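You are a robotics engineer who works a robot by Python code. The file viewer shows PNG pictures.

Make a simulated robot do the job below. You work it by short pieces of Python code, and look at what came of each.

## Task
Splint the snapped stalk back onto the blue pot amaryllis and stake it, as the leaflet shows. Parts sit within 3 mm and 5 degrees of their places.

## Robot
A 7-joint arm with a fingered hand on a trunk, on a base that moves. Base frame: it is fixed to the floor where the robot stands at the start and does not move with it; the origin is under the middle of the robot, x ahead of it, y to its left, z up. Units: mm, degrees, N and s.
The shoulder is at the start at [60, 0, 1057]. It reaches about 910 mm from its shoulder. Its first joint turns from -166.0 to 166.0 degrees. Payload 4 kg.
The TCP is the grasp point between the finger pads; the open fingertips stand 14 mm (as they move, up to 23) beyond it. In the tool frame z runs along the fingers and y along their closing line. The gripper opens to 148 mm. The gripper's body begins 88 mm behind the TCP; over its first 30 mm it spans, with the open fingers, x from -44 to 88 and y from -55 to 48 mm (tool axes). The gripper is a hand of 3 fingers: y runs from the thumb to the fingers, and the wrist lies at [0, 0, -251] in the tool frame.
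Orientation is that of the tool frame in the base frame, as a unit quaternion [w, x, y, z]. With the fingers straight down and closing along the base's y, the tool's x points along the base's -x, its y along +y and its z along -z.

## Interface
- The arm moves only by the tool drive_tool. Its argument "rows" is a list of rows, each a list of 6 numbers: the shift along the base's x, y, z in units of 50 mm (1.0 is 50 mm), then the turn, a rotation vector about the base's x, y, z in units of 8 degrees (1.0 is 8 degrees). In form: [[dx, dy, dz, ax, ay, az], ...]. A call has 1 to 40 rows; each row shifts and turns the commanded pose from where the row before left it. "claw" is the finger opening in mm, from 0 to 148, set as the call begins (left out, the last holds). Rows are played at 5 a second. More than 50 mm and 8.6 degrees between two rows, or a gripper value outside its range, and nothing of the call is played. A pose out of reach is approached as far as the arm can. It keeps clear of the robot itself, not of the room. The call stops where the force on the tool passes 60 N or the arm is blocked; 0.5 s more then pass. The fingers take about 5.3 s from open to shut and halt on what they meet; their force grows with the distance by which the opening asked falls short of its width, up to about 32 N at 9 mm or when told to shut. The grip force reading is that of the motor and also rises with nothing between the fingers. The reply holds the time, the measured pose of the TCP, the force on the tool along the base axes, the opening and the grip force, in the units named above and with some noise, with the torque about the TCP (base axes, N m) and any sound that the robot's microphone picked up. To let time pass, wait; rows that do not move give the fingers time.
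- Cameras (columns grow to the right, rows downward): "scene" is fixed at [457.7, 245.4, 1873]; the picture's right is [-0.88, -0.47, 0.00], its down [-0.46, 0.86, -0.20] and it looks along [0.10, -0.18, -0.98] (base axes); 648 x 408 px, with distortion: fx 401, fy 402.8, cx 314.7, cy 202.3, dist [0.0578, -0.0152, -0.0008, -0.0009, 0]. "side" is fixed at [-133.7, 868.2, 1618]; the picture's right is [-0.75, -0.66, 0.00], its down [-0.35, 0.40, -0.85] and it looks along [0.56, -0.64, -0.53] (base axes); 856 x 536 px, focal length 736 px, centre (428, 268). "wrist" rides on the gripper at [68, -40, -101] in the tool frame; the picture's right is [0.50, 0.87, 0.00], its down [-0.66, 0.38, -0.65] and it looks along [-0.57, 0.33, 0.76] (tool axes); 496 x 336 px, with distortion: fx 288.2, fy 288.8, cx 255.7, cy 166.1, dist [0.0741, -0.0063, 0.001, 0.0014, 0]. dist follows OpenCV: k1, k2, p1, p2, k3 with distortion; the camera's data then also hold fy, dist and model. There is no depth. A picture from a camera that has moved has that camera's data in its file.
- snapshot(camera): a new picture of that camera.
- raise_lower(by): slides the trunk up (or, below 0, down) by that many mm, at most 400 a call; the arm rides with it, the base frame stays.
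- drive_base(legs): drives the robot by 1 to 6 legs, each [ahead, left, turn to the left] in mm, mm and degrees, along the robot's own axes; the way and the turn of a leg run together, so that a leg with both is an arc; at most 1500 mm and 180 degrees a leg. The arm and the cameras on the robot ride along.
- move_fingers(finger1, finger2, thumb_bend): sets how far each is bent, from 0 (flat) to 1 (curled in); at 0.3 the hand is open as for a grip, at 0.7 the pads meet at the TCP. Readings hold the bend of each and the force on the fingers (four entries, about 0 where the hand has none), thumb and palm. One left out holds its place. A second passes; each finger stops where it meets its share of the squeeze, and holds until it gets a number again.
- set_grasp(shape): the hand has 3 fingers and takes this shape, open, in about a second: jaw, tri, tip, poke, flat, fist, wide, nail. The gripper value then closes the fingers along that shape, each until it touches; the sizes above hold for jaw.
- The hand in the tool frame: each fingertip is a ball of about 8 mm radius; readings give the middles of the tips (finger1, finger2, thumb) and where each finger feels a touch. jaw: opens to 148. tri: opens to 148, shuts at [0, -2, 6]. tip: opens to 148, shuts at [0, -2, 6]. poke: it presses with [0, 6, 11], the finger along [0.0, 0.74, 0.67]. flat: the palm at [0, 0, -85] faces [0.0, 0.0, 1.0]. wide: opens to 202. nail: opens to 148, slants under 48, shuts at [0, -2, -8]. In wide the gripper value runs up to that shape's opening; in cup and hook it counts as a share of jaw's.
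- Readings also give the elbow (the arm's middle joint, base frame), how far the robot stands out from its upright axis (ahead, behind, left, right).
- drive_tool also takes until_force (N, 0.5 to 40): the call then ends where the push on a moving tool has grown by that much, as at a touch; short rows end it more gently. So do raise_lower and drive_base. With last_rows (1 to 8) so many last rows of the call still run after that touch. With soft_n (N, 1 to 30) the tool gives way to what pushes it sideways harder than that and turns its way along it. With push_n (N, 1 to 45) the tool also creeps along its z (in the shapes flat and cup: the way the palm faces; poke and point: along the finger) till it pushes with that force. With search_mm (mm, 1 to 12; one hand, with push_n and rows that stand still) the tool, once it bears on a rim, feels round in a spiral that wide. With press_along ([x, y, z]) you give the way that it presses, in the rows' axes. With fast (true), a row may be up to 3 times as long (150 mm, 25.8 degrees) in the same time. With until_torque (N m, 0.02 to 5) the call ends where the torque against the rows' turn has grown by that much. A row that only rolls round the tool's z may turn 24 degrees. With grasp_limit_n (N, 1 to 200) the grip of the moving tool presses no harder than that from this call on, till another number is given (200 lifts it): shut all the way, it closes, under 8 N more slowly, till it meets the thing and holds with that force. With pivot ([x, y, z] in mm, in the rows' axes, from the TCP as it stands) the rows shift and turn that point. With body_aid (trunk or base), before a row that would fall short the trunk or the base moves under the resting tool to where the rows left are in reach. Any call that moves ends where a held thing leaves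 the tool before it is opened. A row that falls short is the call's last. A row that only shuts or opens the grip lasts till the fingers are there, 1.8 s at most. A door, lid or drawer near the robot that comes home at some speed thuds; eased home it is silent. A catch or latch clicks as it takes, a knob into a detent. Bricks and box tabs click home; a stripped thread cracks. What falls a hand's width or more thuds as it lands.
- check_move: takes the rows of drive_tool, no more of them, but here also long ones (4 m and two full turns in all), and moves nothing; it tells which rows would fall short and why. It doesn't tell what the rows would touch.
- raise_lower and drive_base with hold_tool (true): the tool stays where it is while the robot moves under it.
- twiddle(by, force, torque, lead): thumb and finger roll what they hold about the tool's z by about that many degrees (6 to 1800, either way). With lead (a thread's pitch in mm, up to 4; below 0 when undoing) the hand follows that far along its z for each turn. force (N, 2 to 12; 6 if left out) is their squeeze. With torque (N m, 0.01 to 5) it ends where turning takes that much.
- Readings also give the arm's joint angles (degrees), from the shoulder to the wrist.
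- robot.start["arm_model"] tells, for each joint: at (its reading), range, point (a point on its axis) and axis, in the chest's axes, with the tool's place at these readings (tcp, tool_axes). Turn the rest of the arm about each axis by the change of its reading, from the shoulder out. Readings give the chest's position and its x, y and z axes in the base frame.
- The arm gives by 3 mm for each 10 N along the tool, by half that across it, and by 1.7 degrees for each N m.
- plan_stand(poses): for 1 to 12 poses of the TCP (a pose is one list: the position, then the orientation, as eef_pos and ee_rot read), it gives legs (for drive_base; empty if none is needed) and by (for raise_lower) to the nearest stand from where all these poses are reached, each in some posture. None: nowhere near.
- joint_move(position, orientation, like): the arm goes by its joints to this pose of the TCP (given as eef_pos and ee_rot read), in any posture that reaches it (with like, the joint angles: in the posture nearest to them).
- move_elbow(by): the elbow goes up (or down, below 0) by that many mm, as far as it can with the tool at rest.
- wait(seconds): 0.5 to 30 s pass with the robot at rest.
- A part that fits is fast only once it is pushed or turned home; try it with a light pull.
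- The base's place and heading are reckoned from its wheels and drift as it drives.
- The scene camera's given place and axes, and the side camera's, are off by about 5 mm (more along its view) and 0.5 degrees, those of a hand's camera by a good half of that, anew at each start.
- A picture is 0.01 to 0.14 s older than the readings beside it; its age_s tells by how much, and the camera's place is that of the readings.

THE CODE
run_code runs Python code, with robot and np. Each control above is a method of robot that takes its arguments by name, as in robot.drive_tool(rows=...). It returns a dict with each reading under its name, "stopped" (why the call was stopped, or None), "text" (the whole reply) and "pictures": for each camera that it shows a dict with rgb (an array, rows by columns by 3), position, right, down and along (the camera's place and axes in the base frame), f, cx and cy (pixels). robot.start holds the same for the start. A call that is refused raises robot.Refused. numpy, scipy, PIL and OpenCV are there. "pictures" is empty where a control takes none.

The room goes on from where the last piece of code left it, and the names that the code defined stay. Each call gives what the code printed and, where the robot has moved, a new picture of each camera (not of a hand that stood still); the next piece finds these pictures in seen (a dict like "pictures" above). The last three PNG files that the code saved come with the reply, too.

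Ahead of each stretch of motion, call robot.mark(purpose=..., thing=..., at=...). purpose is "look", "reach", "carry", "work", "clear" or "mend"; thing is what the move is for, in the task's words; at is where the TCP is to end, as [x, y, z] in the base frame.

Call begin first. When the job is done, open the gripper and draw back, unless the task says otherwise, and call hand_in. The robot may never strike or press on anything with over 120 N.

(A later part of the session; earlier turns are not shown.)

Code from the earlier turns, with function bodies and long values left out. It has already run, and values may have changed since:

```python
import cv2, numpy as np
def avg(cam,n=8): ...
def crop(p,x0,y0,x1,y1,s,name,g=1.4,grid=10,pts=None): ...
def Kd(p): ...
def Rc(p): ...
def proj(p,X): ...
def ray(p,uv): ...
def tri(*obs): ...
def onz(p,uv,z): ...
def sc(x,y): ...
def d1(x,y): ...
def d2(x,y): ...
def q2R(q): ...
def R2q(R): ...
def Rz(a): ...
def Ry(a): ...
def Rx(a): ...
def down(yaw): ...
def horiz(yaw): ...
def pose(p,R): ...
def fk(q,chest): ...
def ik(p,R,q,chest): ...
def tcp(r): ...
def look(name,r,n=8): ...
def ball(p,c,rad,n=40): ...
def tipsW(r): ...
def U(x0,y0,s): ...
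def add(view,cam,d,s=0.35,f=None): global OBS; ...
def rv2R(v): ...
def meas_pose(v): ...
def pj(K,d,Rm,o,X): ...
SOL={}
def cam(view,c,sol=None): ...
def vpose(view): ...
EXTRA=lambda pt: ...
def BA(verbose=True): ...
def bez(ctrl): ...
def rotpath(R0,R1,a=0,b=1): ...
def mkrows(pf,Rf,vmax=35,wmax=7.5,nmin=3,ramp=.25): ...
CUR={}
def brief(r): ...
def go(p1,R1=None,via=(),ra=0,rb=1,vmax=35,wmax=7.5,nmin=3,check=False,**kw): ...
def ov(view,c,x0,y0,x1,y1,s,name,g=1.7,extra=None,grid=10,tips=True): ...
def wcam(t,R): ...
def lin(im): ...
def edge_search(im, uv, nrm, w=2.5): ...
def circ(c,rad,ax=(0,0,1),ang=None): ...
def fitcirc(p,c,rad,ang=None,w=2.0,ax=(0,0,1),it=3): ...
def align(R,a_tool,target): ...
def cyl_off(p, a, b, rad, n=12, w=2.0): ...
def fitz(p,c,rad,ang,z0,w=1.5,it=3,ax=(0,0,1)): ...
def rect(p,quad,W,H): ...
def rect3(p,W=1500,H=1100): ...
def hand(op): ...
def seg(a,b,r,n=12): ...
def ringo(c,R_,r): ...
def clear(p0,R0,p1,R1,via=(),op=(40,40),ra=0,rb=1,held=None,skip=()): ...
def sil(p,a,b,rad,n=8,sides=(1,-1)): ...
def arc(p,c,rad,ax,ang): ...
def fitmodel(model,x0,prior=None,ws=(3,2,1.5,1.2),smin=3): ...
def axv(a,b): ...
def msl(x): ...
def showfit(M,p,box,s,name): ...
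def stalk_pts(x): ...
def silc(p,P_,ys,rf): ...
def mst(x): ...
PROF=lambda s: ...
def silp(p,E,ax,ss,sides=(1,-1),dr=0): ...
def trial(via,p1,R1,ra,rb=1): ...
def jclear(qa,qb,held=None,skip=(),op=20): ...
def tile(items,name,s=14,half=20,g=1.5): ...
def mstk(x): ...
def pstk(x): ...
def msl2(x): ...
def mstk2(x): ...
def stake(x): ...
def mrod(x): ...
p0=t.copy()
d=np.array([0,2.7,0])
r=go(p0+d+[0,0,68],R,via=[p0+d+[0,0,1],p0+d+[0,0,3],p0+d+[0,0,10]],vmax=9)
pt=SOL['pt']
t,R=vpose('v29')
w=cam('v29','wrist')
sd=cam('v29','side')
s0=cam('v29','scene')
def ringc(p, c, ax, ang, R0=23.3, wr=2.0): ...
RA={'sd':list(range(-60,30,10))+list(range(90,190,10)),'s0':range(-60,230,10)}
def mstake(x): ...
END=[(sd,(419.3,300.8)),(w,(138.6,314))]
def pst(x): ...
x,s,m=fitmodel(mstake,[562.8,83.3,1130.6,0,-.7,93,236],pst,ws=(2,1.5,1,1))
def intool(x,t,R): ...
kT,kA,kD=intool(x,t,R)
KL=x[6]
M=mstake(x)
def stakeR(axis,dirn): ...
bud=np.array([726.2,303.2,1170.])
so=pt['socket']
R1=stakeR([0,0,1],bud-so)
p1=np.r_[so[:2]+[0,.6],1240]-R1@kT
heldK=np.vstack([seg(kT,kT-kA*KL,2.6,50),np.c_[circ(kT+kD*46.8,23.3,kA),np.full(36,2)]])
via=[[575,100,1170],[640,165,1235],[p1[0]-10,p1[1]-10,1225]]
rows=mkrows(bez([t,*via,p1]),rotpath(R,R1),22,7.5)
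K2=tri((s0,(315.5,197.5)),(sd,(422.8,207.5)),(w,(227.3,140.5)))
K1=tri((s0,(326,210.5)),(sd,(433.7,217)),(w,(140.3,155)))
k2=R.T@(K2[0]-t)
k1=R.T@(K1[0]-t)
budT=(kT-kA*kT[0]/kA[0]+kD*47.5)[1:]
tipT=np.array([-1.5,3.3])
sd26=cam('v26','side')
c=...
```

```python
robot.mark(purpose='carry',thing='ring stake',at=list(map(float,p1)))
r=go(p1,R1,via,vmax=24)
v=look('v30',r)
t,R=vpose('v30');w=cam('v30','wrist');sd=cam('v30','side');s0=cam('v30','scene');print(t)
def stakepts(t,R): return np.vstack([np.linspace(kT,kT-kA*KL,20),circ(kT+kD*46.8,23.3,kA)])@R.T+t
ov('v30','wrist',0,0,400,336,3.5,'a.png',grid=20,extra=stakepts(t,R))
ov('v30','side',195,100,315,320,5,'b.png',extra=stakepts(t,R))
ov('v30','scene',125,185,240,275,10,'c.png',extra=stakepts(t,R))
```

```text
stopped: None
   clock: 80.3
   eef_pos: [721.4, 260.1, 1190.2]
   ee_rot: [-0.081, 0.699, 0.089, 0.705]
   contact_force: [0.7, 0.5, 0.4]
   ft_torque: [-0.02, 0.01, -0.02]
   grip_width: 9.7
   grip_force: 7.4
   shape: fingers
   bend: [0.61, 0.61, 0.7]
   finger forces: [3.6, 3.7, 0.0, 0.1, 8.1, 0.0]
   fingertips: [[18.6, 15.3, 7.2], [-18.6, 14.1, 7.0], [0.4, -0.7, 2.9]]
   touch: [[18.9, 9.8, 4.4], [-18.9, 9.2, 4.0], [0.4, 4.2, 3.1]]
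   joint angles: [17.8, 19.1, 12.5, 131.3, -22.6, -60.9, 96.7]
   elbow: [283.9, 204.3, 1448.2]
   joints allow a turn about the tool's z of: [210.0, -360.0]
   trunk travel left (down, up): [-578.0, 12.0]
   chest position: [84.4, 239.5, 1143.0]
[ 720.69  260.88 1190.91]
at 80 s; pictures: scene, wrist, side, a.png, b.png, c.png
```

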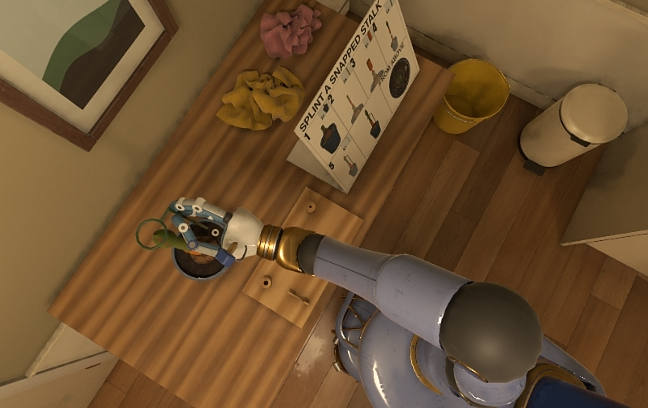

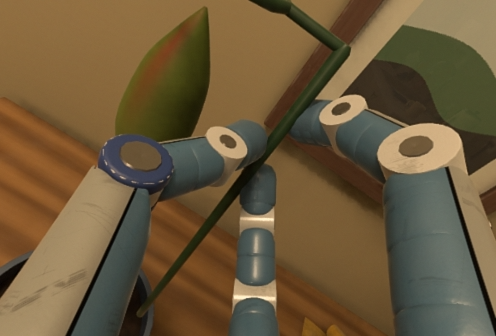

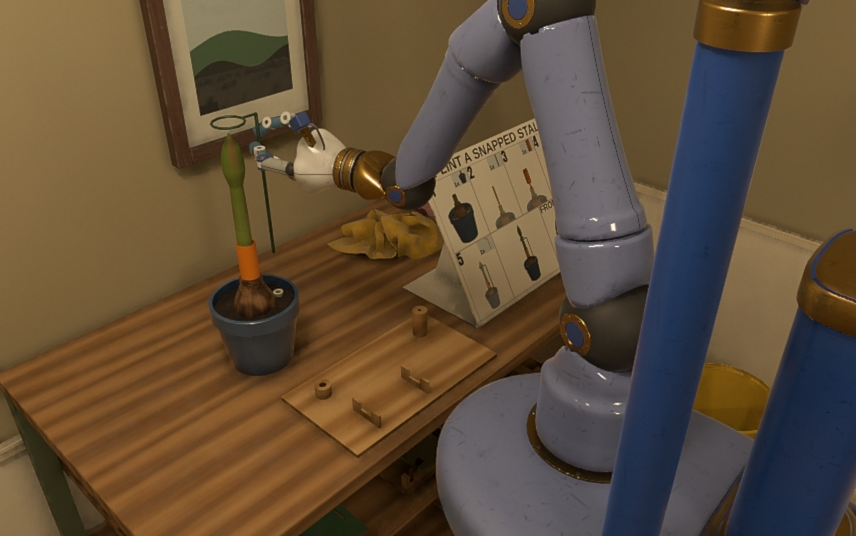

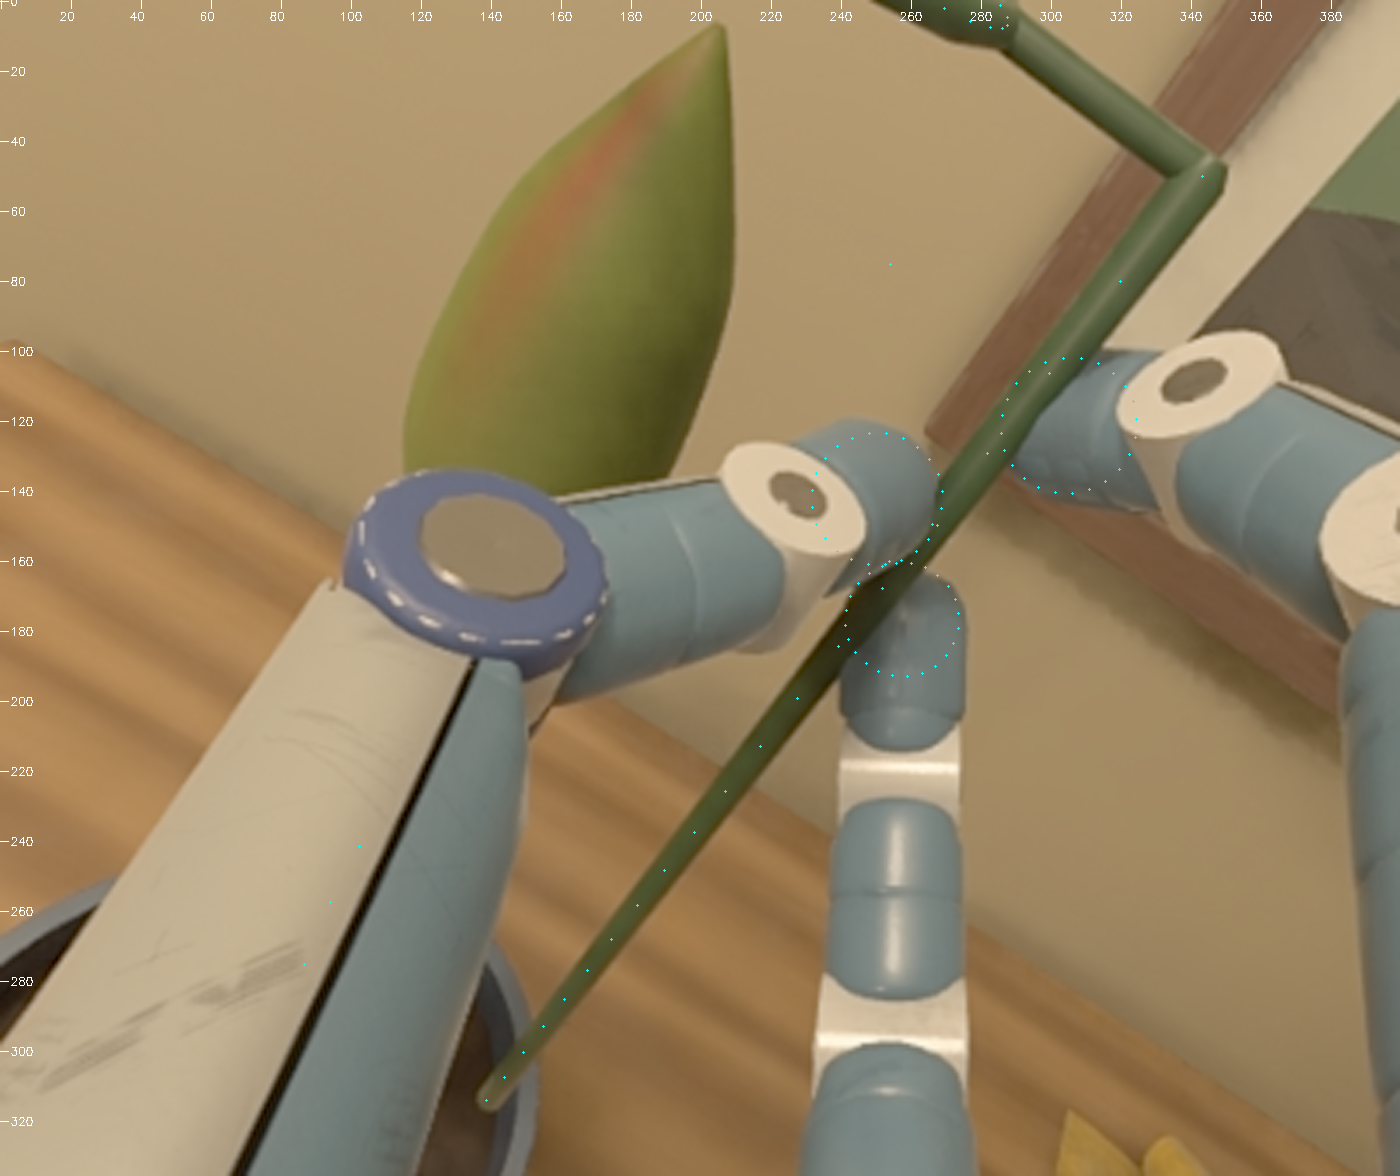

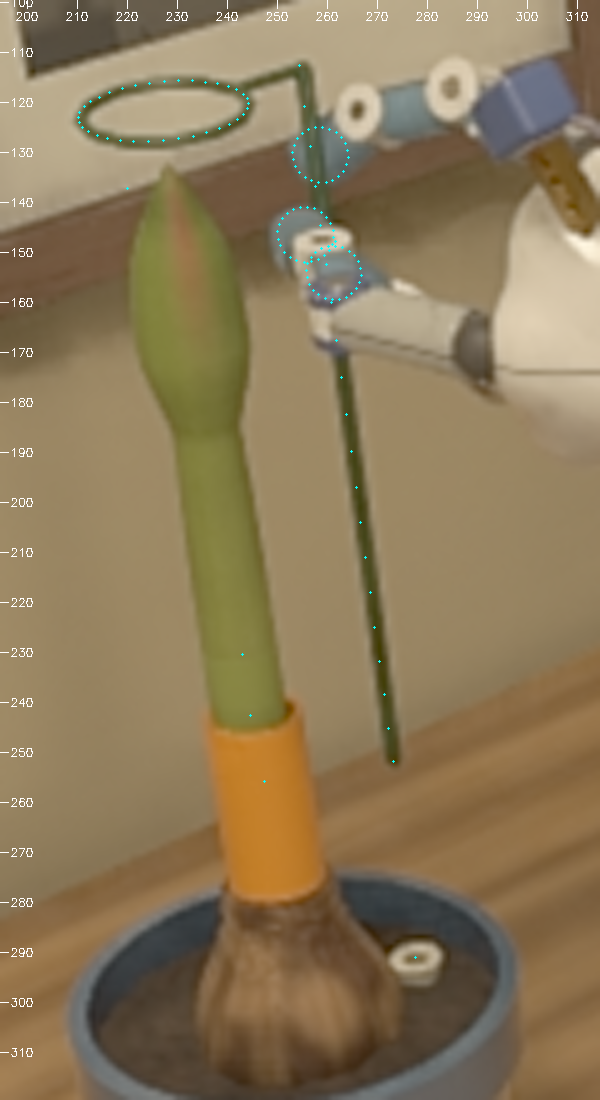

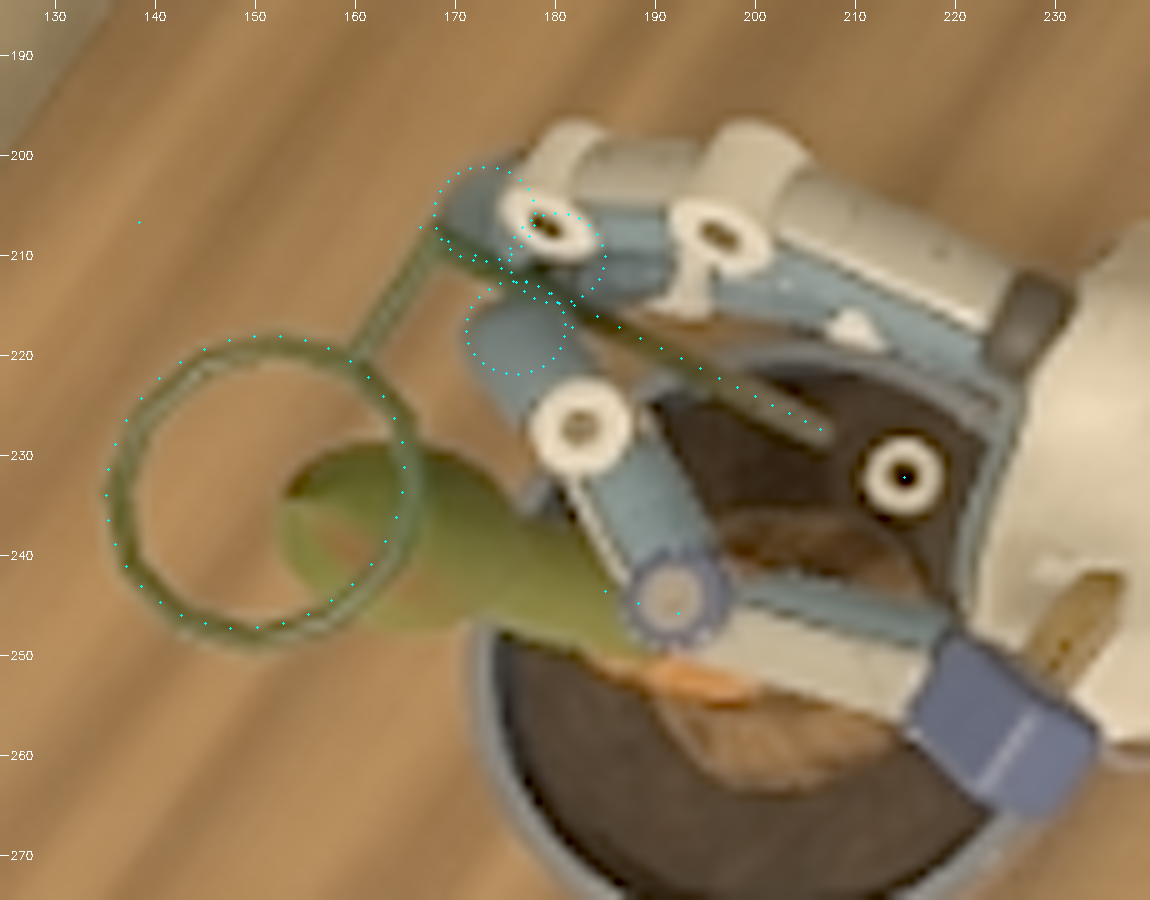

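```python
add('v30','wrist',{'btip':(205,7.5),'T_ktop':(345,47.5)},.7);add('v30','side',{'btip':(228.3,132.6),'T_ktop':(255.2,112.6)},.4);add('v30','scene',{'btip':(153.3,235.3)},.5);add('v30','scene',{'T_ktop':(167.7,208.2)},.7)
add('v30','wrist',{'T_kend':(139.2,314.5)},.4);add('v30','side',{'T_kend':(273.1,252.1)},.3);add('v30','scene',{'T_kend':(206.7,227.9)},.3)
add('v29','side',{'T_kend':(419.3,300.8)},.5)
BA(False);pt=SOL['pt'];t,R=vpose('v30');w=cam('v30','wrist');sd=cam('v30','side');s0=cam('v30','scene')
print(t,{k:pt[k] for k in('btip','socket','stump','T_ktop','T_kend')},t+R@pt['T_kend'],t+R@pt['T_ktop'])
RA={'sd':range(-60,240,10),'s0':range(-60,240,10)}
def mstake(x):
    top,ax,d=stake(x);c=top+d*46.8
    return [sil(sd,top-ax*228,top-ax*100,2.45,16),sil(s0,top-ax*228,top-ax*110,2.45,12),sil(w,top-ax*200,top-ax*85,2.6,20),sil(w,top-ax*24,top-ax*8,2.6,8),sil(w,top+d*7,top+d*19,2.05,6),ringc(sd,c,ax,RA['sd']),ringc(s0,c,ax,RA['s0'])]
END=[(sd,(273.1,252.1)),(w,(139.2,314.5)),(s0,(206.7,227.9))]
x,s,m=fitmodel(mstake,[*(t+R@kT+[-1,1,0]),0,0,89.5,234],pst,ws=(2,1.5,1,1));print(x,s,m)
kT,kA,kD=intool(x,t,R);KL=x[6];top,ax,d=stake(x)
print(kT,kA,kD,'ring-bud',top+d*46.8-pt['btip'],'end-socket',top-ax*KL-pt['socket'])
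M=mstake(x);showfit(M,sd,(200,105,290,260),7,'b.png');showfit(M,s0,(128,195,222,255),12,'c.png')
```

```text
[ 720.44  261.36 1190.78] {'btip': array([ 726.96,  302.61, 1224.35]), 'socket': array([725.72, 255.12, 930.13]), 'stump': array([ 727.08,  301.78, 1019.75]), 'T_ktop': array([50.36,  7.13,  1.98]), 'T_kend': array([-185.09,    6.03,    1.57])} [ 725.08  254.28 1005.77] [ 723.61  255.35 1241.23]
[ 726.43  254.83 1239.96    0.8    -0.03   91.73  230.36] [0.55 0.1  0.09 0.19 0.04 0.66 1.25] 0.20253557680004503
[49.07  8.29  4.59] [1.   0.01 0.02] [ 0.01 -0.98  0.21] ring-bud [-1.95 -1.   15.65] end-socket [-2.51 -0.19 79.49]
at 80 s; pictures: b.png, c.png
```

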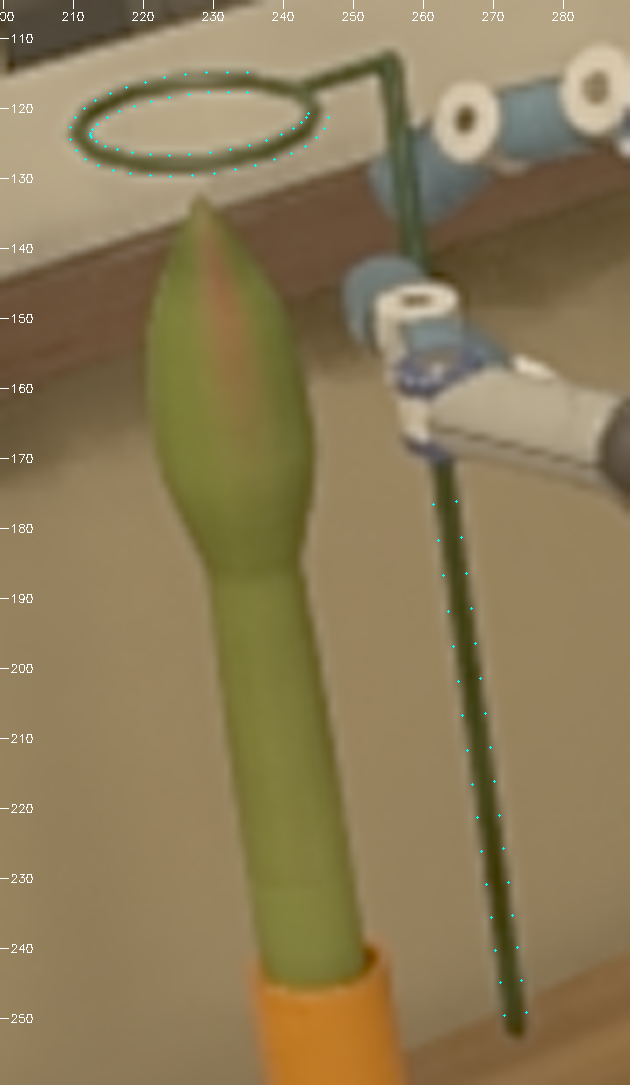

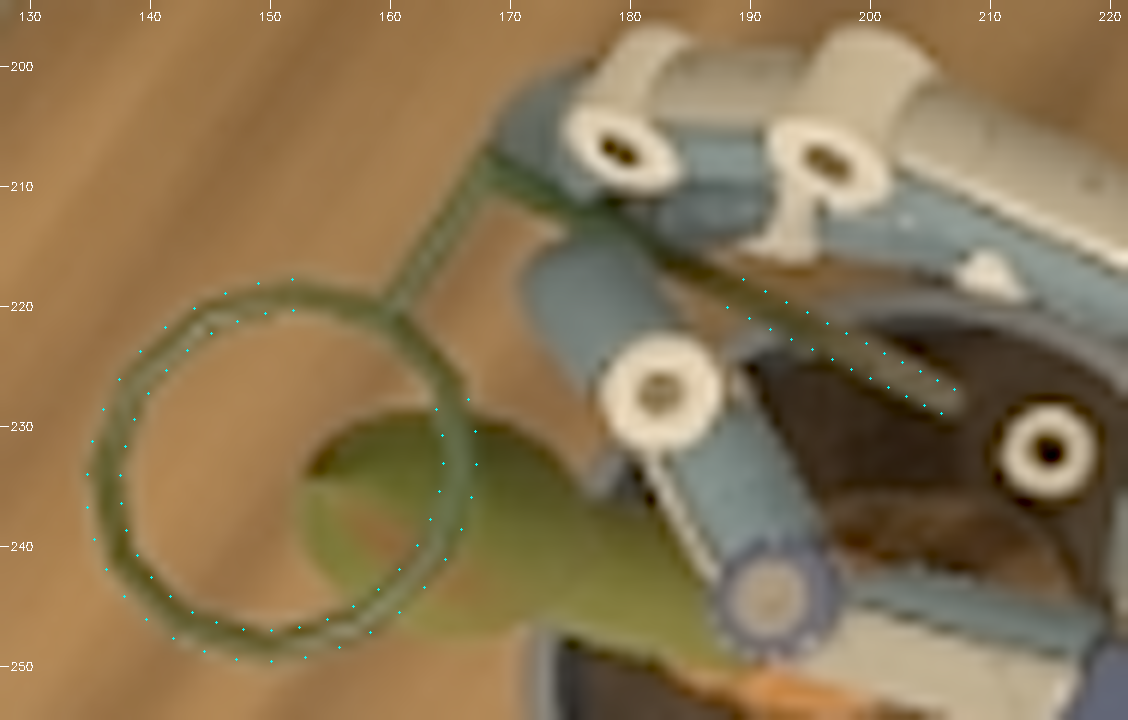

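```python
so_s=fitcirc(s0,pt['socket'],8.1,w=1.2);so_d=fitcirc(sd,pt['socket'],4,w=1);print(so_s,so_d)
SO=tri((s0,so_s[2]),(sd,so_d[2]));EN=tri((s0,(206.9,228.0)),(sd,(273.1,252.1)));TO=tri((s0,(167.7,208.2)),(sd,(255.2,112.6)))
def ringfit(p,c0):
    y=fitmodel(lambda y:[ringc(p,[y[0],y[1],c0[2]],np.array([0,0,1.]),range(-60,240,10))],c0[:2],ws=(1.2,1,1))[0];return proj(p,[y[0],y[1],c0[2]])[0]
c0=top+d*46.8;RI=tri((s0,ringfit(s0,c0)),(sd,ringfit(sd,c0)));BT=tri((s0,(153.3,235.3)),(sd,(228.3,132.6)))
for n,a in(('socket',SO),('end',EN),('top',TO),('ring',RI),('bud',BT)):print(n,a)
print('end-socket',EN[0]-SO[0],'ring-bud',RI[0]-BT[0],'top-end',TO[0]-EN[0],'ring-top',RI[0]-TO[0],'grip',t+R@np.array([0,7.3,3.4]))
```

```text
(array([725.97, 254.81, 930.13]), np.float64(8.53), array([214.88, 232.09]), 0.01) (array([725.07, 255.56, 930.13]), np.float64(3.67), array([277.58, 291.26]), 0.09)
socket (array([726.2 , 254.8 , 929.25]), [array([ 0., -0.]), array([-0., -0.])])
end (array([ 724.31,  254.76, 1006.25]), [array([-0.1,  0. ]), array([0.1, 0. ])])
top (array([ 723.93,  254.75, 1241.  ]), [array([-0.1,  0. ]), array([0.1, 0. ])])
ring (array([ 724.92,  301.33, 1240.12]), [array([-0.3,  0.1]), array([0.4, 0.1])])
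bud (array([ 726.47,  303.24, 1224.61]), [array([ 0.3, -0.1]), array([-0.3, -0.1])])
end-socket [-1.89 -0.04 77.  ] ring-bud [-1.55 -1.91 15.51] top-end [ -0.38  -0.01 234.74] ring-top [ 0.99 46.58 -0.88] grip [ 725.49  255.09 1190.88]
at 80 s; pictures: none, as the robot has not moved
```

```python
CUR['p'],CUR['R']=t.copy(),R.copy();p0=t.copy();d=np.array([1.6,.5,0])
robot.mark(purpose='carry',thing='ring stake over the bud',at=list(map(float,p0+d+[0,0,-70])))
r=go(p0+d+[0,0,-70],R,via=[p0+d+[0,0,-5],p0+d+[0,0,-20]],vmax=10)
v=look('v31',r)
t,R=vpose('v31');w=cam('v31','wrist');sd=cam('v31','side');s0=cam('v31','scene');print(t,t+R@pt['T_kend'])
e=t+R@pt['T_kend']
tile([(p,proj(p,e)[0]) for p in(w,sd,s0)],'a.png',s=16,half=15)
ov('v31','side',195,120,315,320,5,'b.png',tips=False)
ov('v31','scene',135,195,240,275,10,'c.png',tips=False)
```

```text
stopped: None
   clock: 82.7
   eef_pos: [723.2, 261.8, 1120.8]
   ee_rot: [-0.081, 0.699, 0.089, 0.705]
   contact_force: [-0.3, 0.8, -0.3]
   ft_torque: [-0.02, 0.04, 0.03]
   grip_width: 9.7
   grip_force: 8.0
   shape: fingers
   bend: [0.61, 0.61, 0.7]
   finger forces: [3.6, 3.7, 0.0, 0.0, 8.1, 0.1]
   fingertips: [[18.6, 15.3, 7.2], [-18.6, 14.1, 7.0], [0.4, -0.7, 2.9]]
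   touch: [[18.4, 9.8, 4.1], [-19.3, 8.9, 3.8], [-0.2, 3.8, 2.8]]
   joint angles: [16.9, 31.1, 11.8, 131.3, -21.6, -71.2, 90.3]
   elbow: [339.4, 186.8, 1414.1]
   joints allow a turn about the tool's z of: [200.0, -360.0]
   trunk travel left (down, up): [-578.0, 12.0]
   chest position: [84.3, 239.5, 1143.0]
[ 722.57  262.06 1120.89] [727.18 254.83 935.89]
at 83 s; pictures: scene, wrist, side, a.png, b.png, c.png
```

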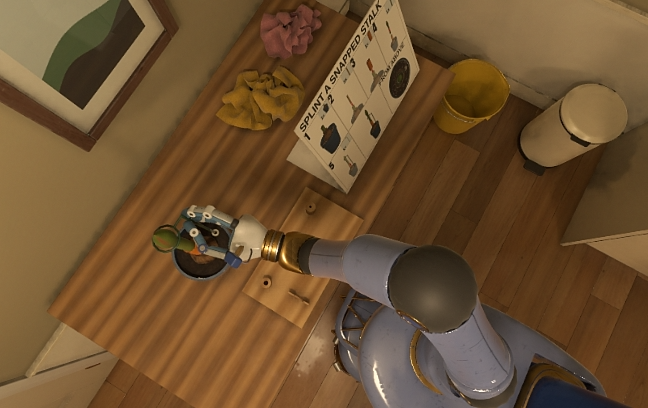

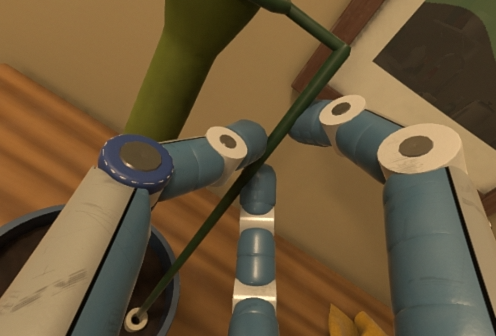

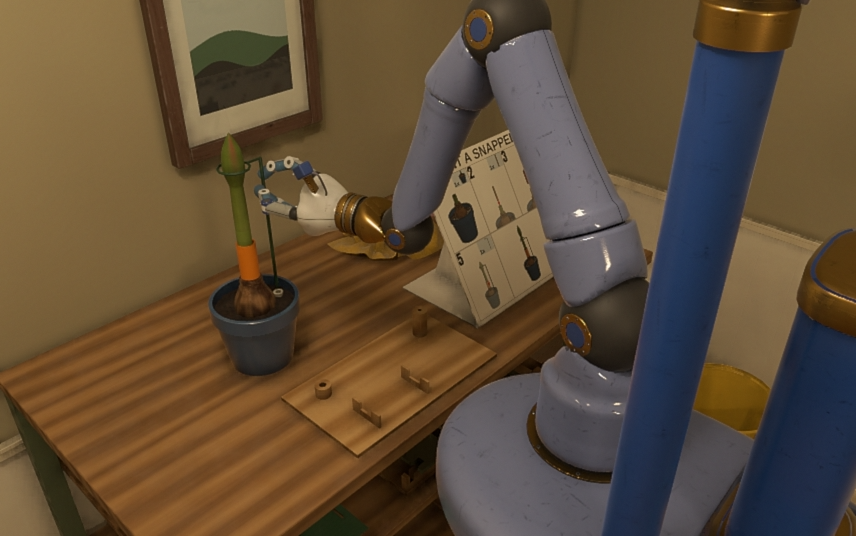

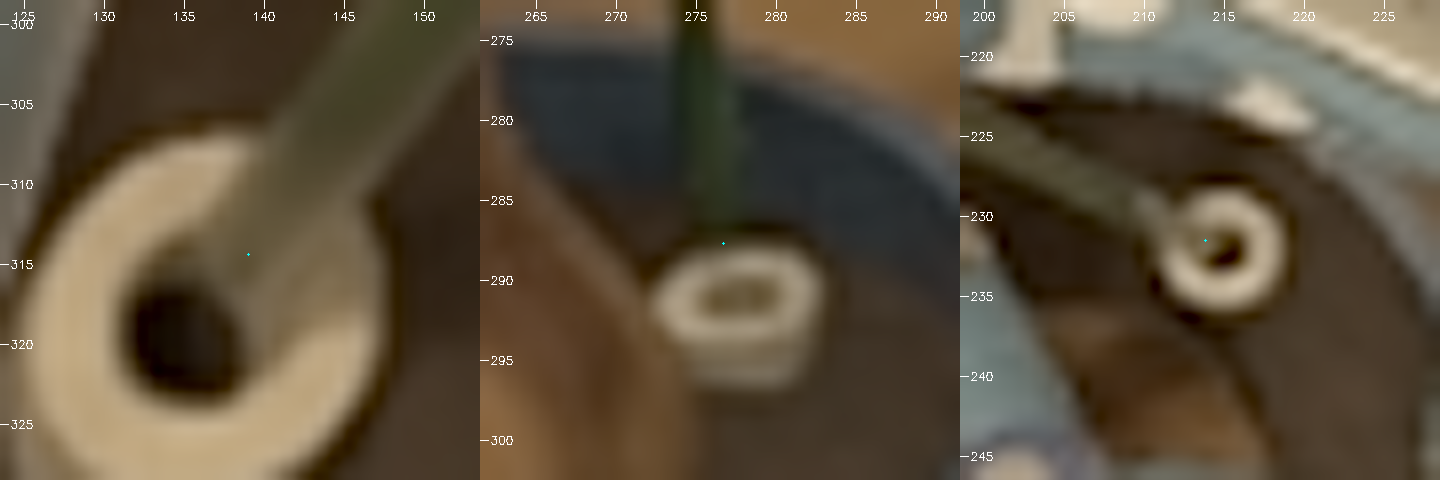

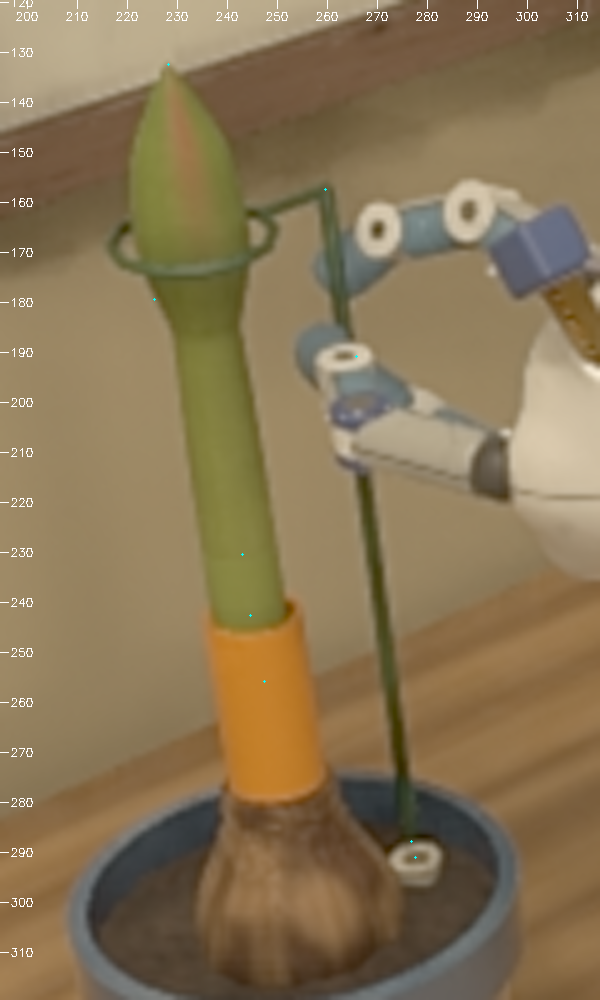

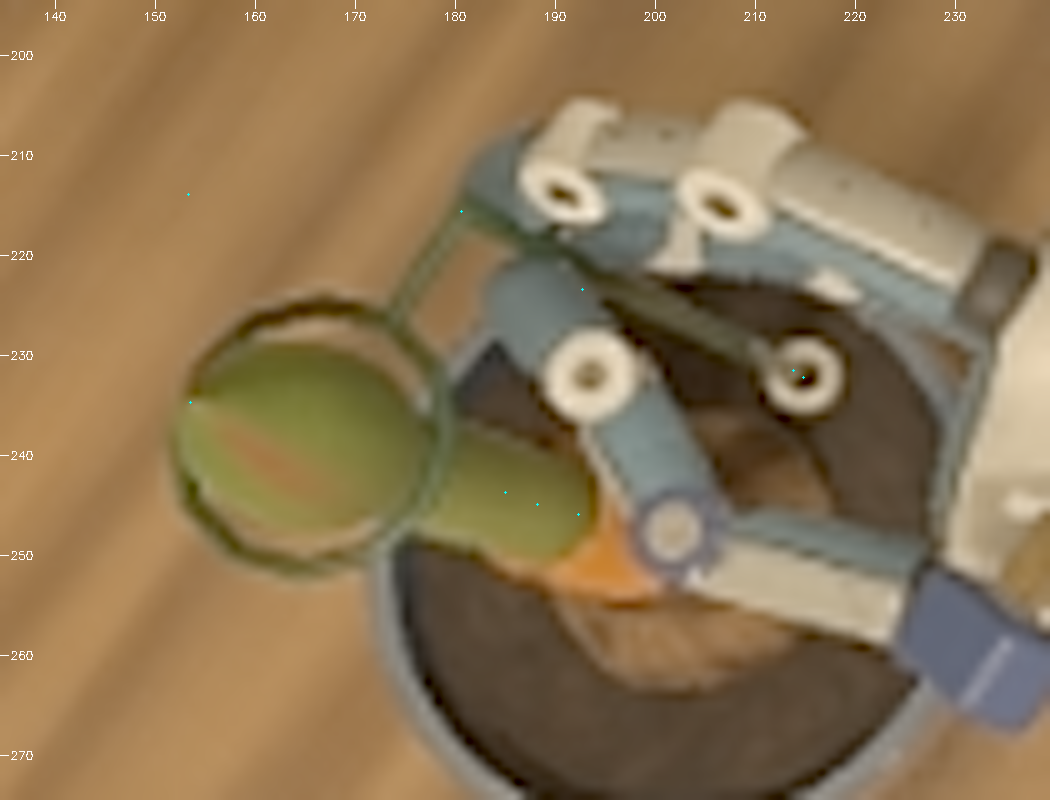

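```python
c=fitcirc(w,pt['socket'],8.15,w=2,ang=np.r_[np.arange(30,330,8)]);print(c)
for dz in(5.5,7):print('wrist',onz(w,(139.2,314.5),c[0][2]+dz)-c[0])
S_=np.array([726,254.9,930])
for nm,p in(('side',sd),('scene',s0),('wrist',w)):
    b=c[0] if nm=='wrist' else S_
    v_=b-p['position'];n=np.array([-v_[1],v_[0],0]);n/=np.linalg.norm(n)
    print(nm,n,fitmodel(lambda y:[sil(p,b+n*y[0]+[0,0,28],b+n*y[0]+[0,0,90],y[1],14)],[0,2.5],ws=(1.5,1.2),smin=1)[0])
```

```text
(array([726.67, 254.62, 930.13]), np.float64(8.11), array([136.63, 318.09]), 0.1)
wrist [0.6  0.05 5.5 ]
wrist [-0.06  0.17  7.  ]
side [0.58 0.82 0.  ] [0.66 2.47]
scene [-0.04  1.    0.  ] [0.15 2.98]
wrist [0.18 0.98 0.  ] [0.61 2.89]
at 83 s; pictures: none, as the robot has not moved
```

```python
robot.mark(purpose='work',thing='ring stake into its socket',at=list(map(float,t+[-.3,-.1,-56])))
rows=[[-.3/50,-.1/50,-1.5/50,0,0,0]]+[[0,0,-2.5/50,0,0,0]]*3+[[0,0,-4.5/50,0,0,0]]*9+[[0,0,-2/50,0,0,0]]*7
r=robot.drive_tool(rows=rows,until_force=3);brief(r)
v=look('v32',r)
t,R=vpose('v32');w=cam('v32','wrist');sd=cam('v32','side');s0=cam('v32','scene');print(t,t+R@pt['T_kend'],t+R@pt['T_ktop'])
ov('v32','wrist',80,0,400,336,3.5,'a.png',grid=20,extra=stakepts(t,R))
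ov('v32','side',195,120,315,320,5,'b.png',tips=False)
ov('v32','scene',135,195,240,275,10,'c.png',tips=False)
```

```text
stopped: stopped in row 18: the force on the tool changed by as much as was asked; the commanded pose now lies on the row's line, as far along as the tool got
   clock: 86.8
   eef_pos: [722.1, 262.7, 1065.5]
   ee_rot: [-0.083, 0.699, 0.089, 0.705]
   contact_force: [-0.7, 0.8, 2.8]
   ft_torque: [0.01, 0.01, 0.05]
   grip_width: 10.0
   grip_force: 8.2
   shape: fingers
   bend: [0.61, 0.62, 0.71]
   finger forces: [3.8, 3.6, 0.1, 0.0, 8.0, 0.0]
   fingertips: [[18.4, 15.7, 7.3], [-18.3, 14.9, 7.6], [0.4, -0.7, 2.9]]
   touch: [[19.9, 10.7, 3.7], [-18.7, 9.4, 4.3], [-0.3, 4.2, 3.0]]
   joint angles: [15.4, 41.0, 9.9, 129.6, -22.0, -78.8, 87.1]
   elbow: [383.9, 179.3, 1372.0]
   joints allow a turn about the tool's z of: [190.0, -360.0]
   trunk travel left (down, up): [-578.0, 12.0]
   chest position: [84.2, 239.5, 1143.0]
   stopped in row 18: the force on the tool changed by as much as was asked; the commanded pose now lies on the row's line, as far along as the tool got
[ 722.15  262.68 1064.83] [726.78 255.56 879.82] [ 725.33  256.69 1115.28]
at 87 s; pictures: scene, wrist, side, a.png, b.png, c.png
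```

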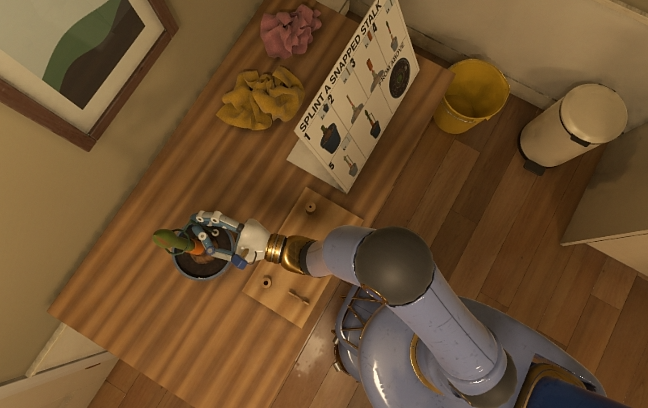

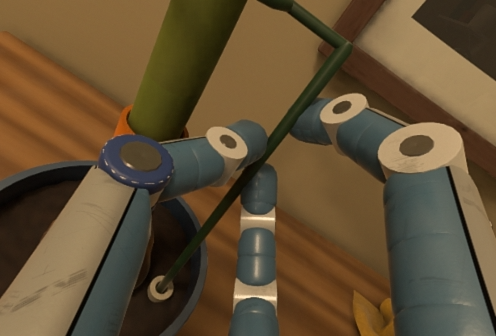

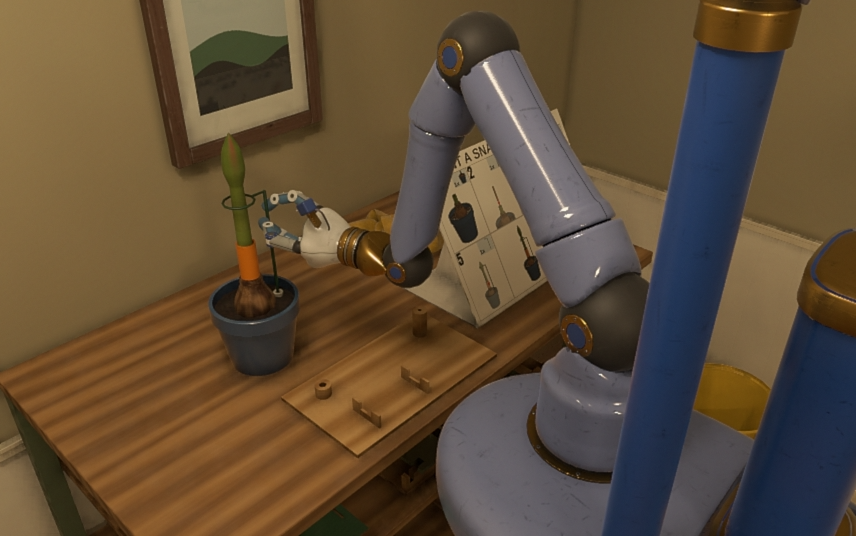

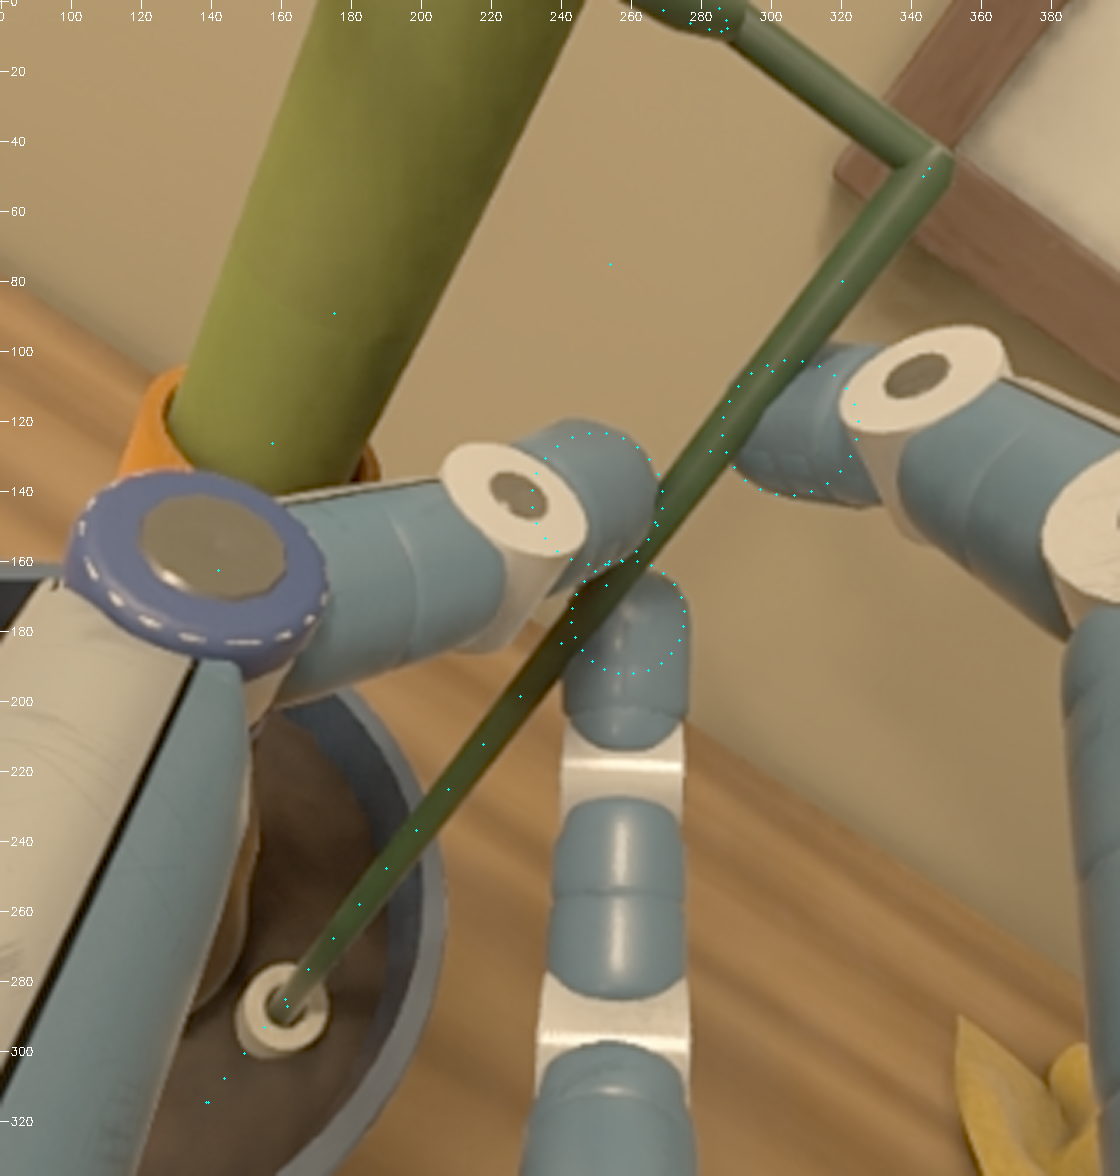

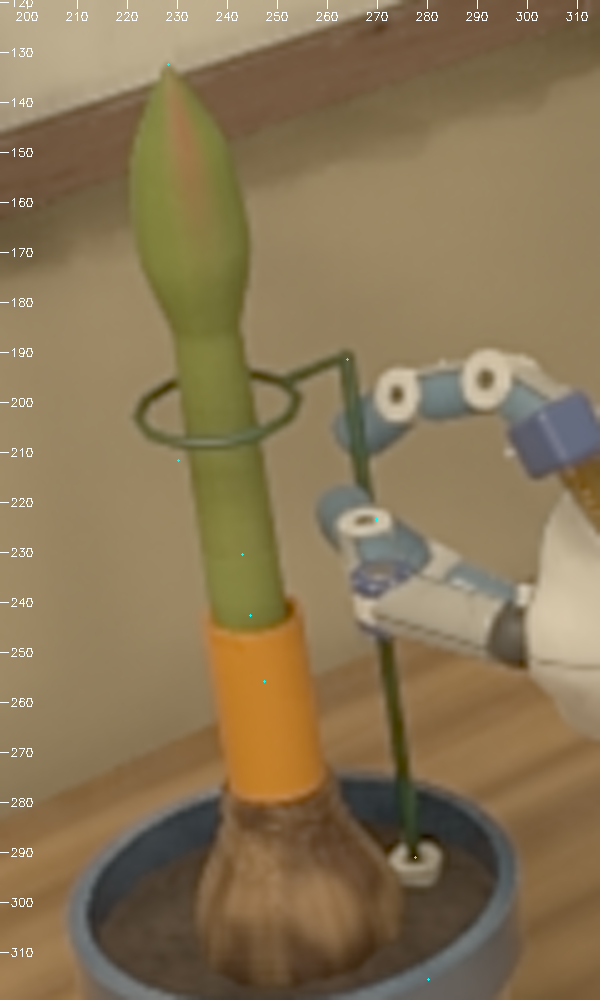

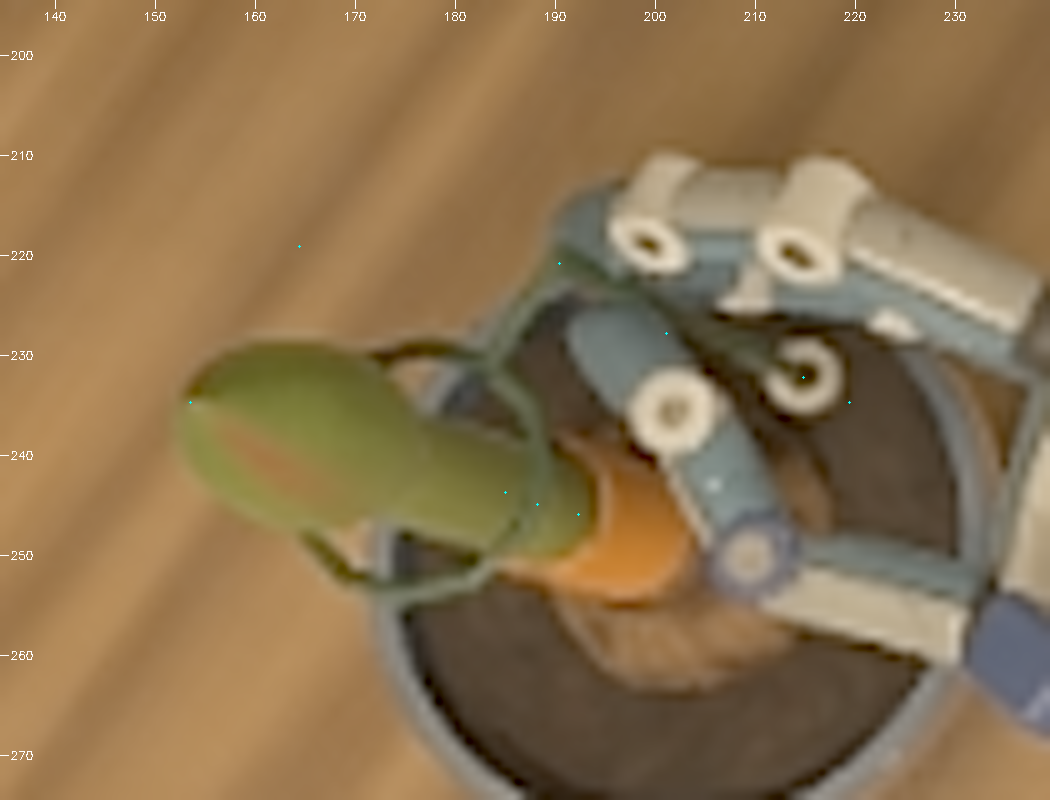

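```python
def measure_stake(vw,x0=None,wrist=False,show=True):
    sd=cam(vw,'side');s0=cam(vw,'scene');S_=SO[0]
    def parts(x):
        ax=axv(x[2],x[3]);b=S_+[x[0],x[1],0];top=b+ax*x[5];d=np.array([np.cos(np.radians(x[4])),np.sin(np.radians(x[4])),0]);d-=ax*(d@ax);d/=np.linalg.norm(d);return b,top,ax,d
    def mod(x):
        b,top,ax,d=parts(x);c=top+d*46.8
        return [sil(sd,b+ax*32,b+ax*72,2.45,10),sil(sd,top-ax*18,top-ax*5,2.45,4),sil(sd,top+d*5,top+d*18,2,5),sil(s0,top+d*7,top+d*19,2,5),sil(s0,b+ax*45,b+ax*100,2.45,6),
                ringc(sd,c,ax,range(25,270,8)),ringc(s0,c,ax,list(range(60,135,8))+list(range(215,255,8))+list(range(280,300,8)))]
    x,s,m=fitmodel(mod,x0 if x0 is not None else [0,0,0,0,88.5,186.5],lambda y:np.r_[y[:2]/1.0,(y[5]-186.5)/1.5],ws=(1.5,1.2,1,1),smin=2)
    b,top,ax,d=parts(x);print('foot xy, lean xy, yaw, height',x,s,m,'ring',top+d*46.8,'top',top)
    if show:M=mod(x);showfit(M,sd,(210,180,290,300),9,'a.png');showfit(M,s0,(145,208,225,262),14,'b.png')
    return x
x32=measure_stake('v32')
```

```text
foot xy, lean xy, yaw, height [ -0.73   0.78   0.31   0.12  88.11 186.38] [0.74 0.49 0.27 0.16 0.48 0.25] 0.2019806441846813 ring [ 728.02  302.75 1115.52] top [ 726.48  255.98 1115.63]
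at 87 s; pictures: a.png, b.png
```

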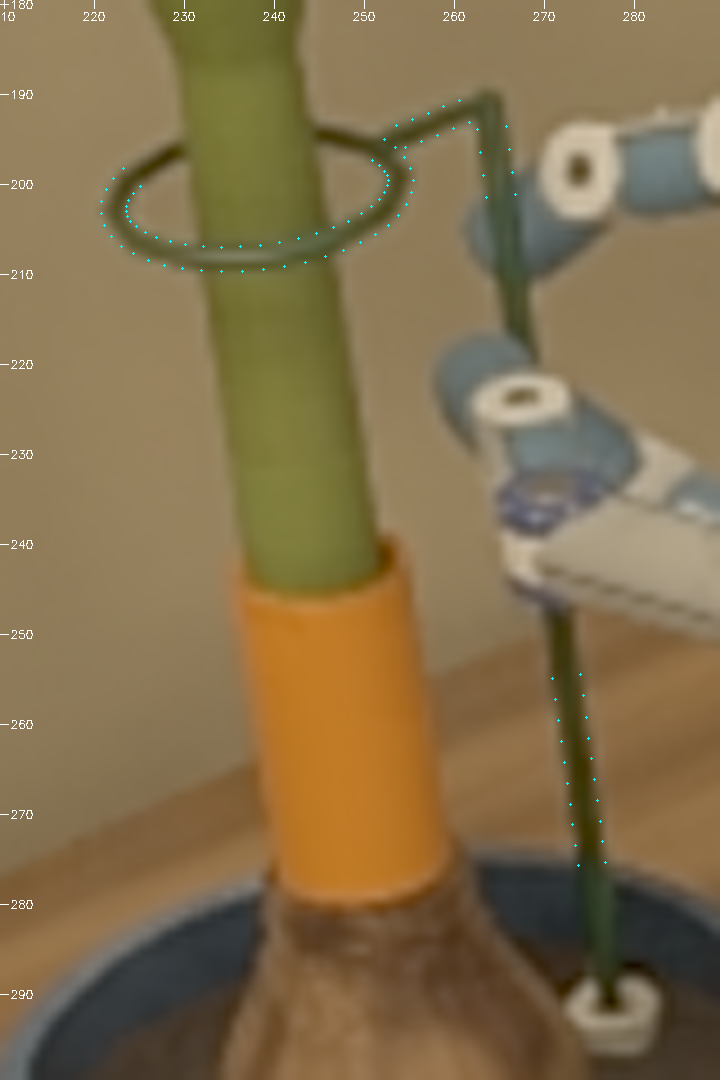

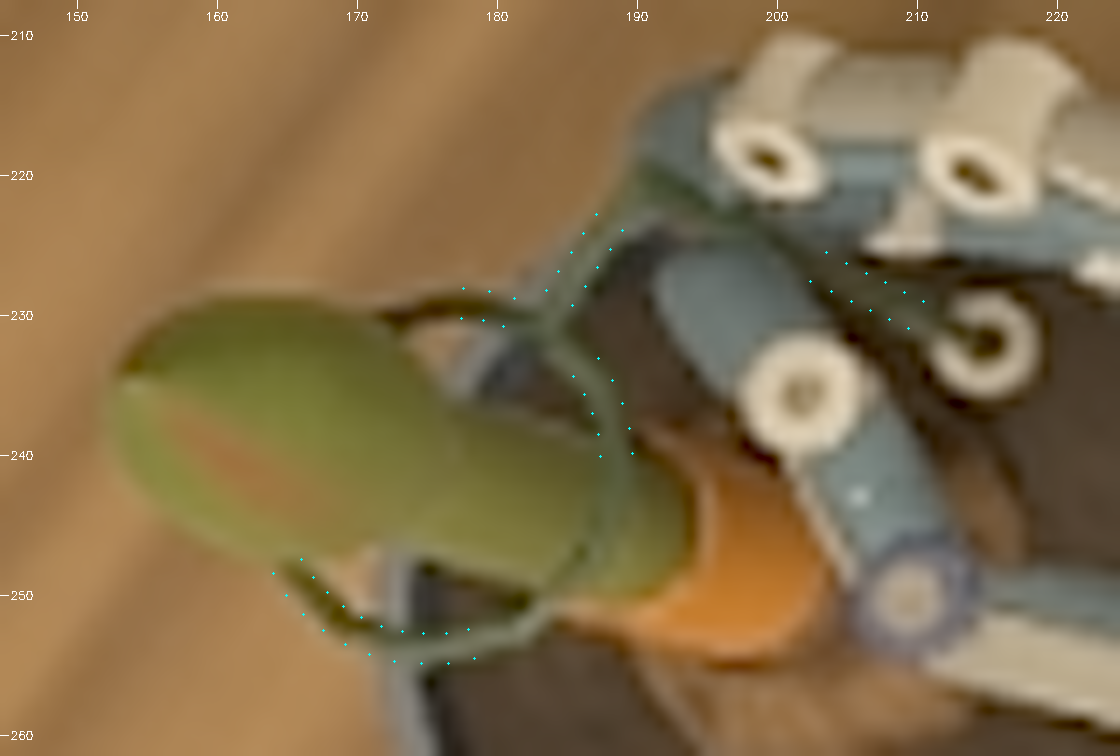

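```python
robot.mark(purpose='clear',thing='ring stake',at=list(map(float,t)))
r=robot.move_fingers(finger1=0.51,finger2=0.51,thumb_bend=0.665);brief(r)
v=look('v33',r)
t,R=vpose('v33')
ov('v33','wrist',80,0,400,336,3.5,'a.png',grid=20,extra=stakepts(t,R))
ov('v33','side',195,120,315,320,5,'b.png',tips=False)
ov('v33','scene',135,195,240,275,10,'c.png',tips=False)
```

```text
stopped: None
   clock: 87.9
   eef_pos: [722.2, 263.0, 1065.2]
   ee_rot: [-0.081, 0.699, 0.088, 0.705]
   contact_force: [-0.6, 0.4, -0.4]
   mean force: [0.2, 0.08, 0.34]
   ft_torque: [0.03, -0.01, 0.0]
   grip_width: 36.6
   grip_force: 0.1
   shape: fingers
   bend: [0.52, 0.52, 0.66]
   finger forces: [0.0, 0.0, 0.0, 0.0, 0.0, 0.0]
   fingertips: [[35.3, 22.1, 6.2], [-35.9, 20.7, 6.1], [-0.2, -15.6, 5.6]]
   joint angles: [15.4, 41.0, 10.0, 129.6, -21.9, -78.8, 87.0]
   elbow: [383.9, 179.3, 1372.0]
   trunk travel left (down, up): [-578.0, 12.0]
   chest position: [84.3, 239.5, 1143.1]
at 88 s; pictures: scene, wrist, side, a.png, b.png, c.png
```

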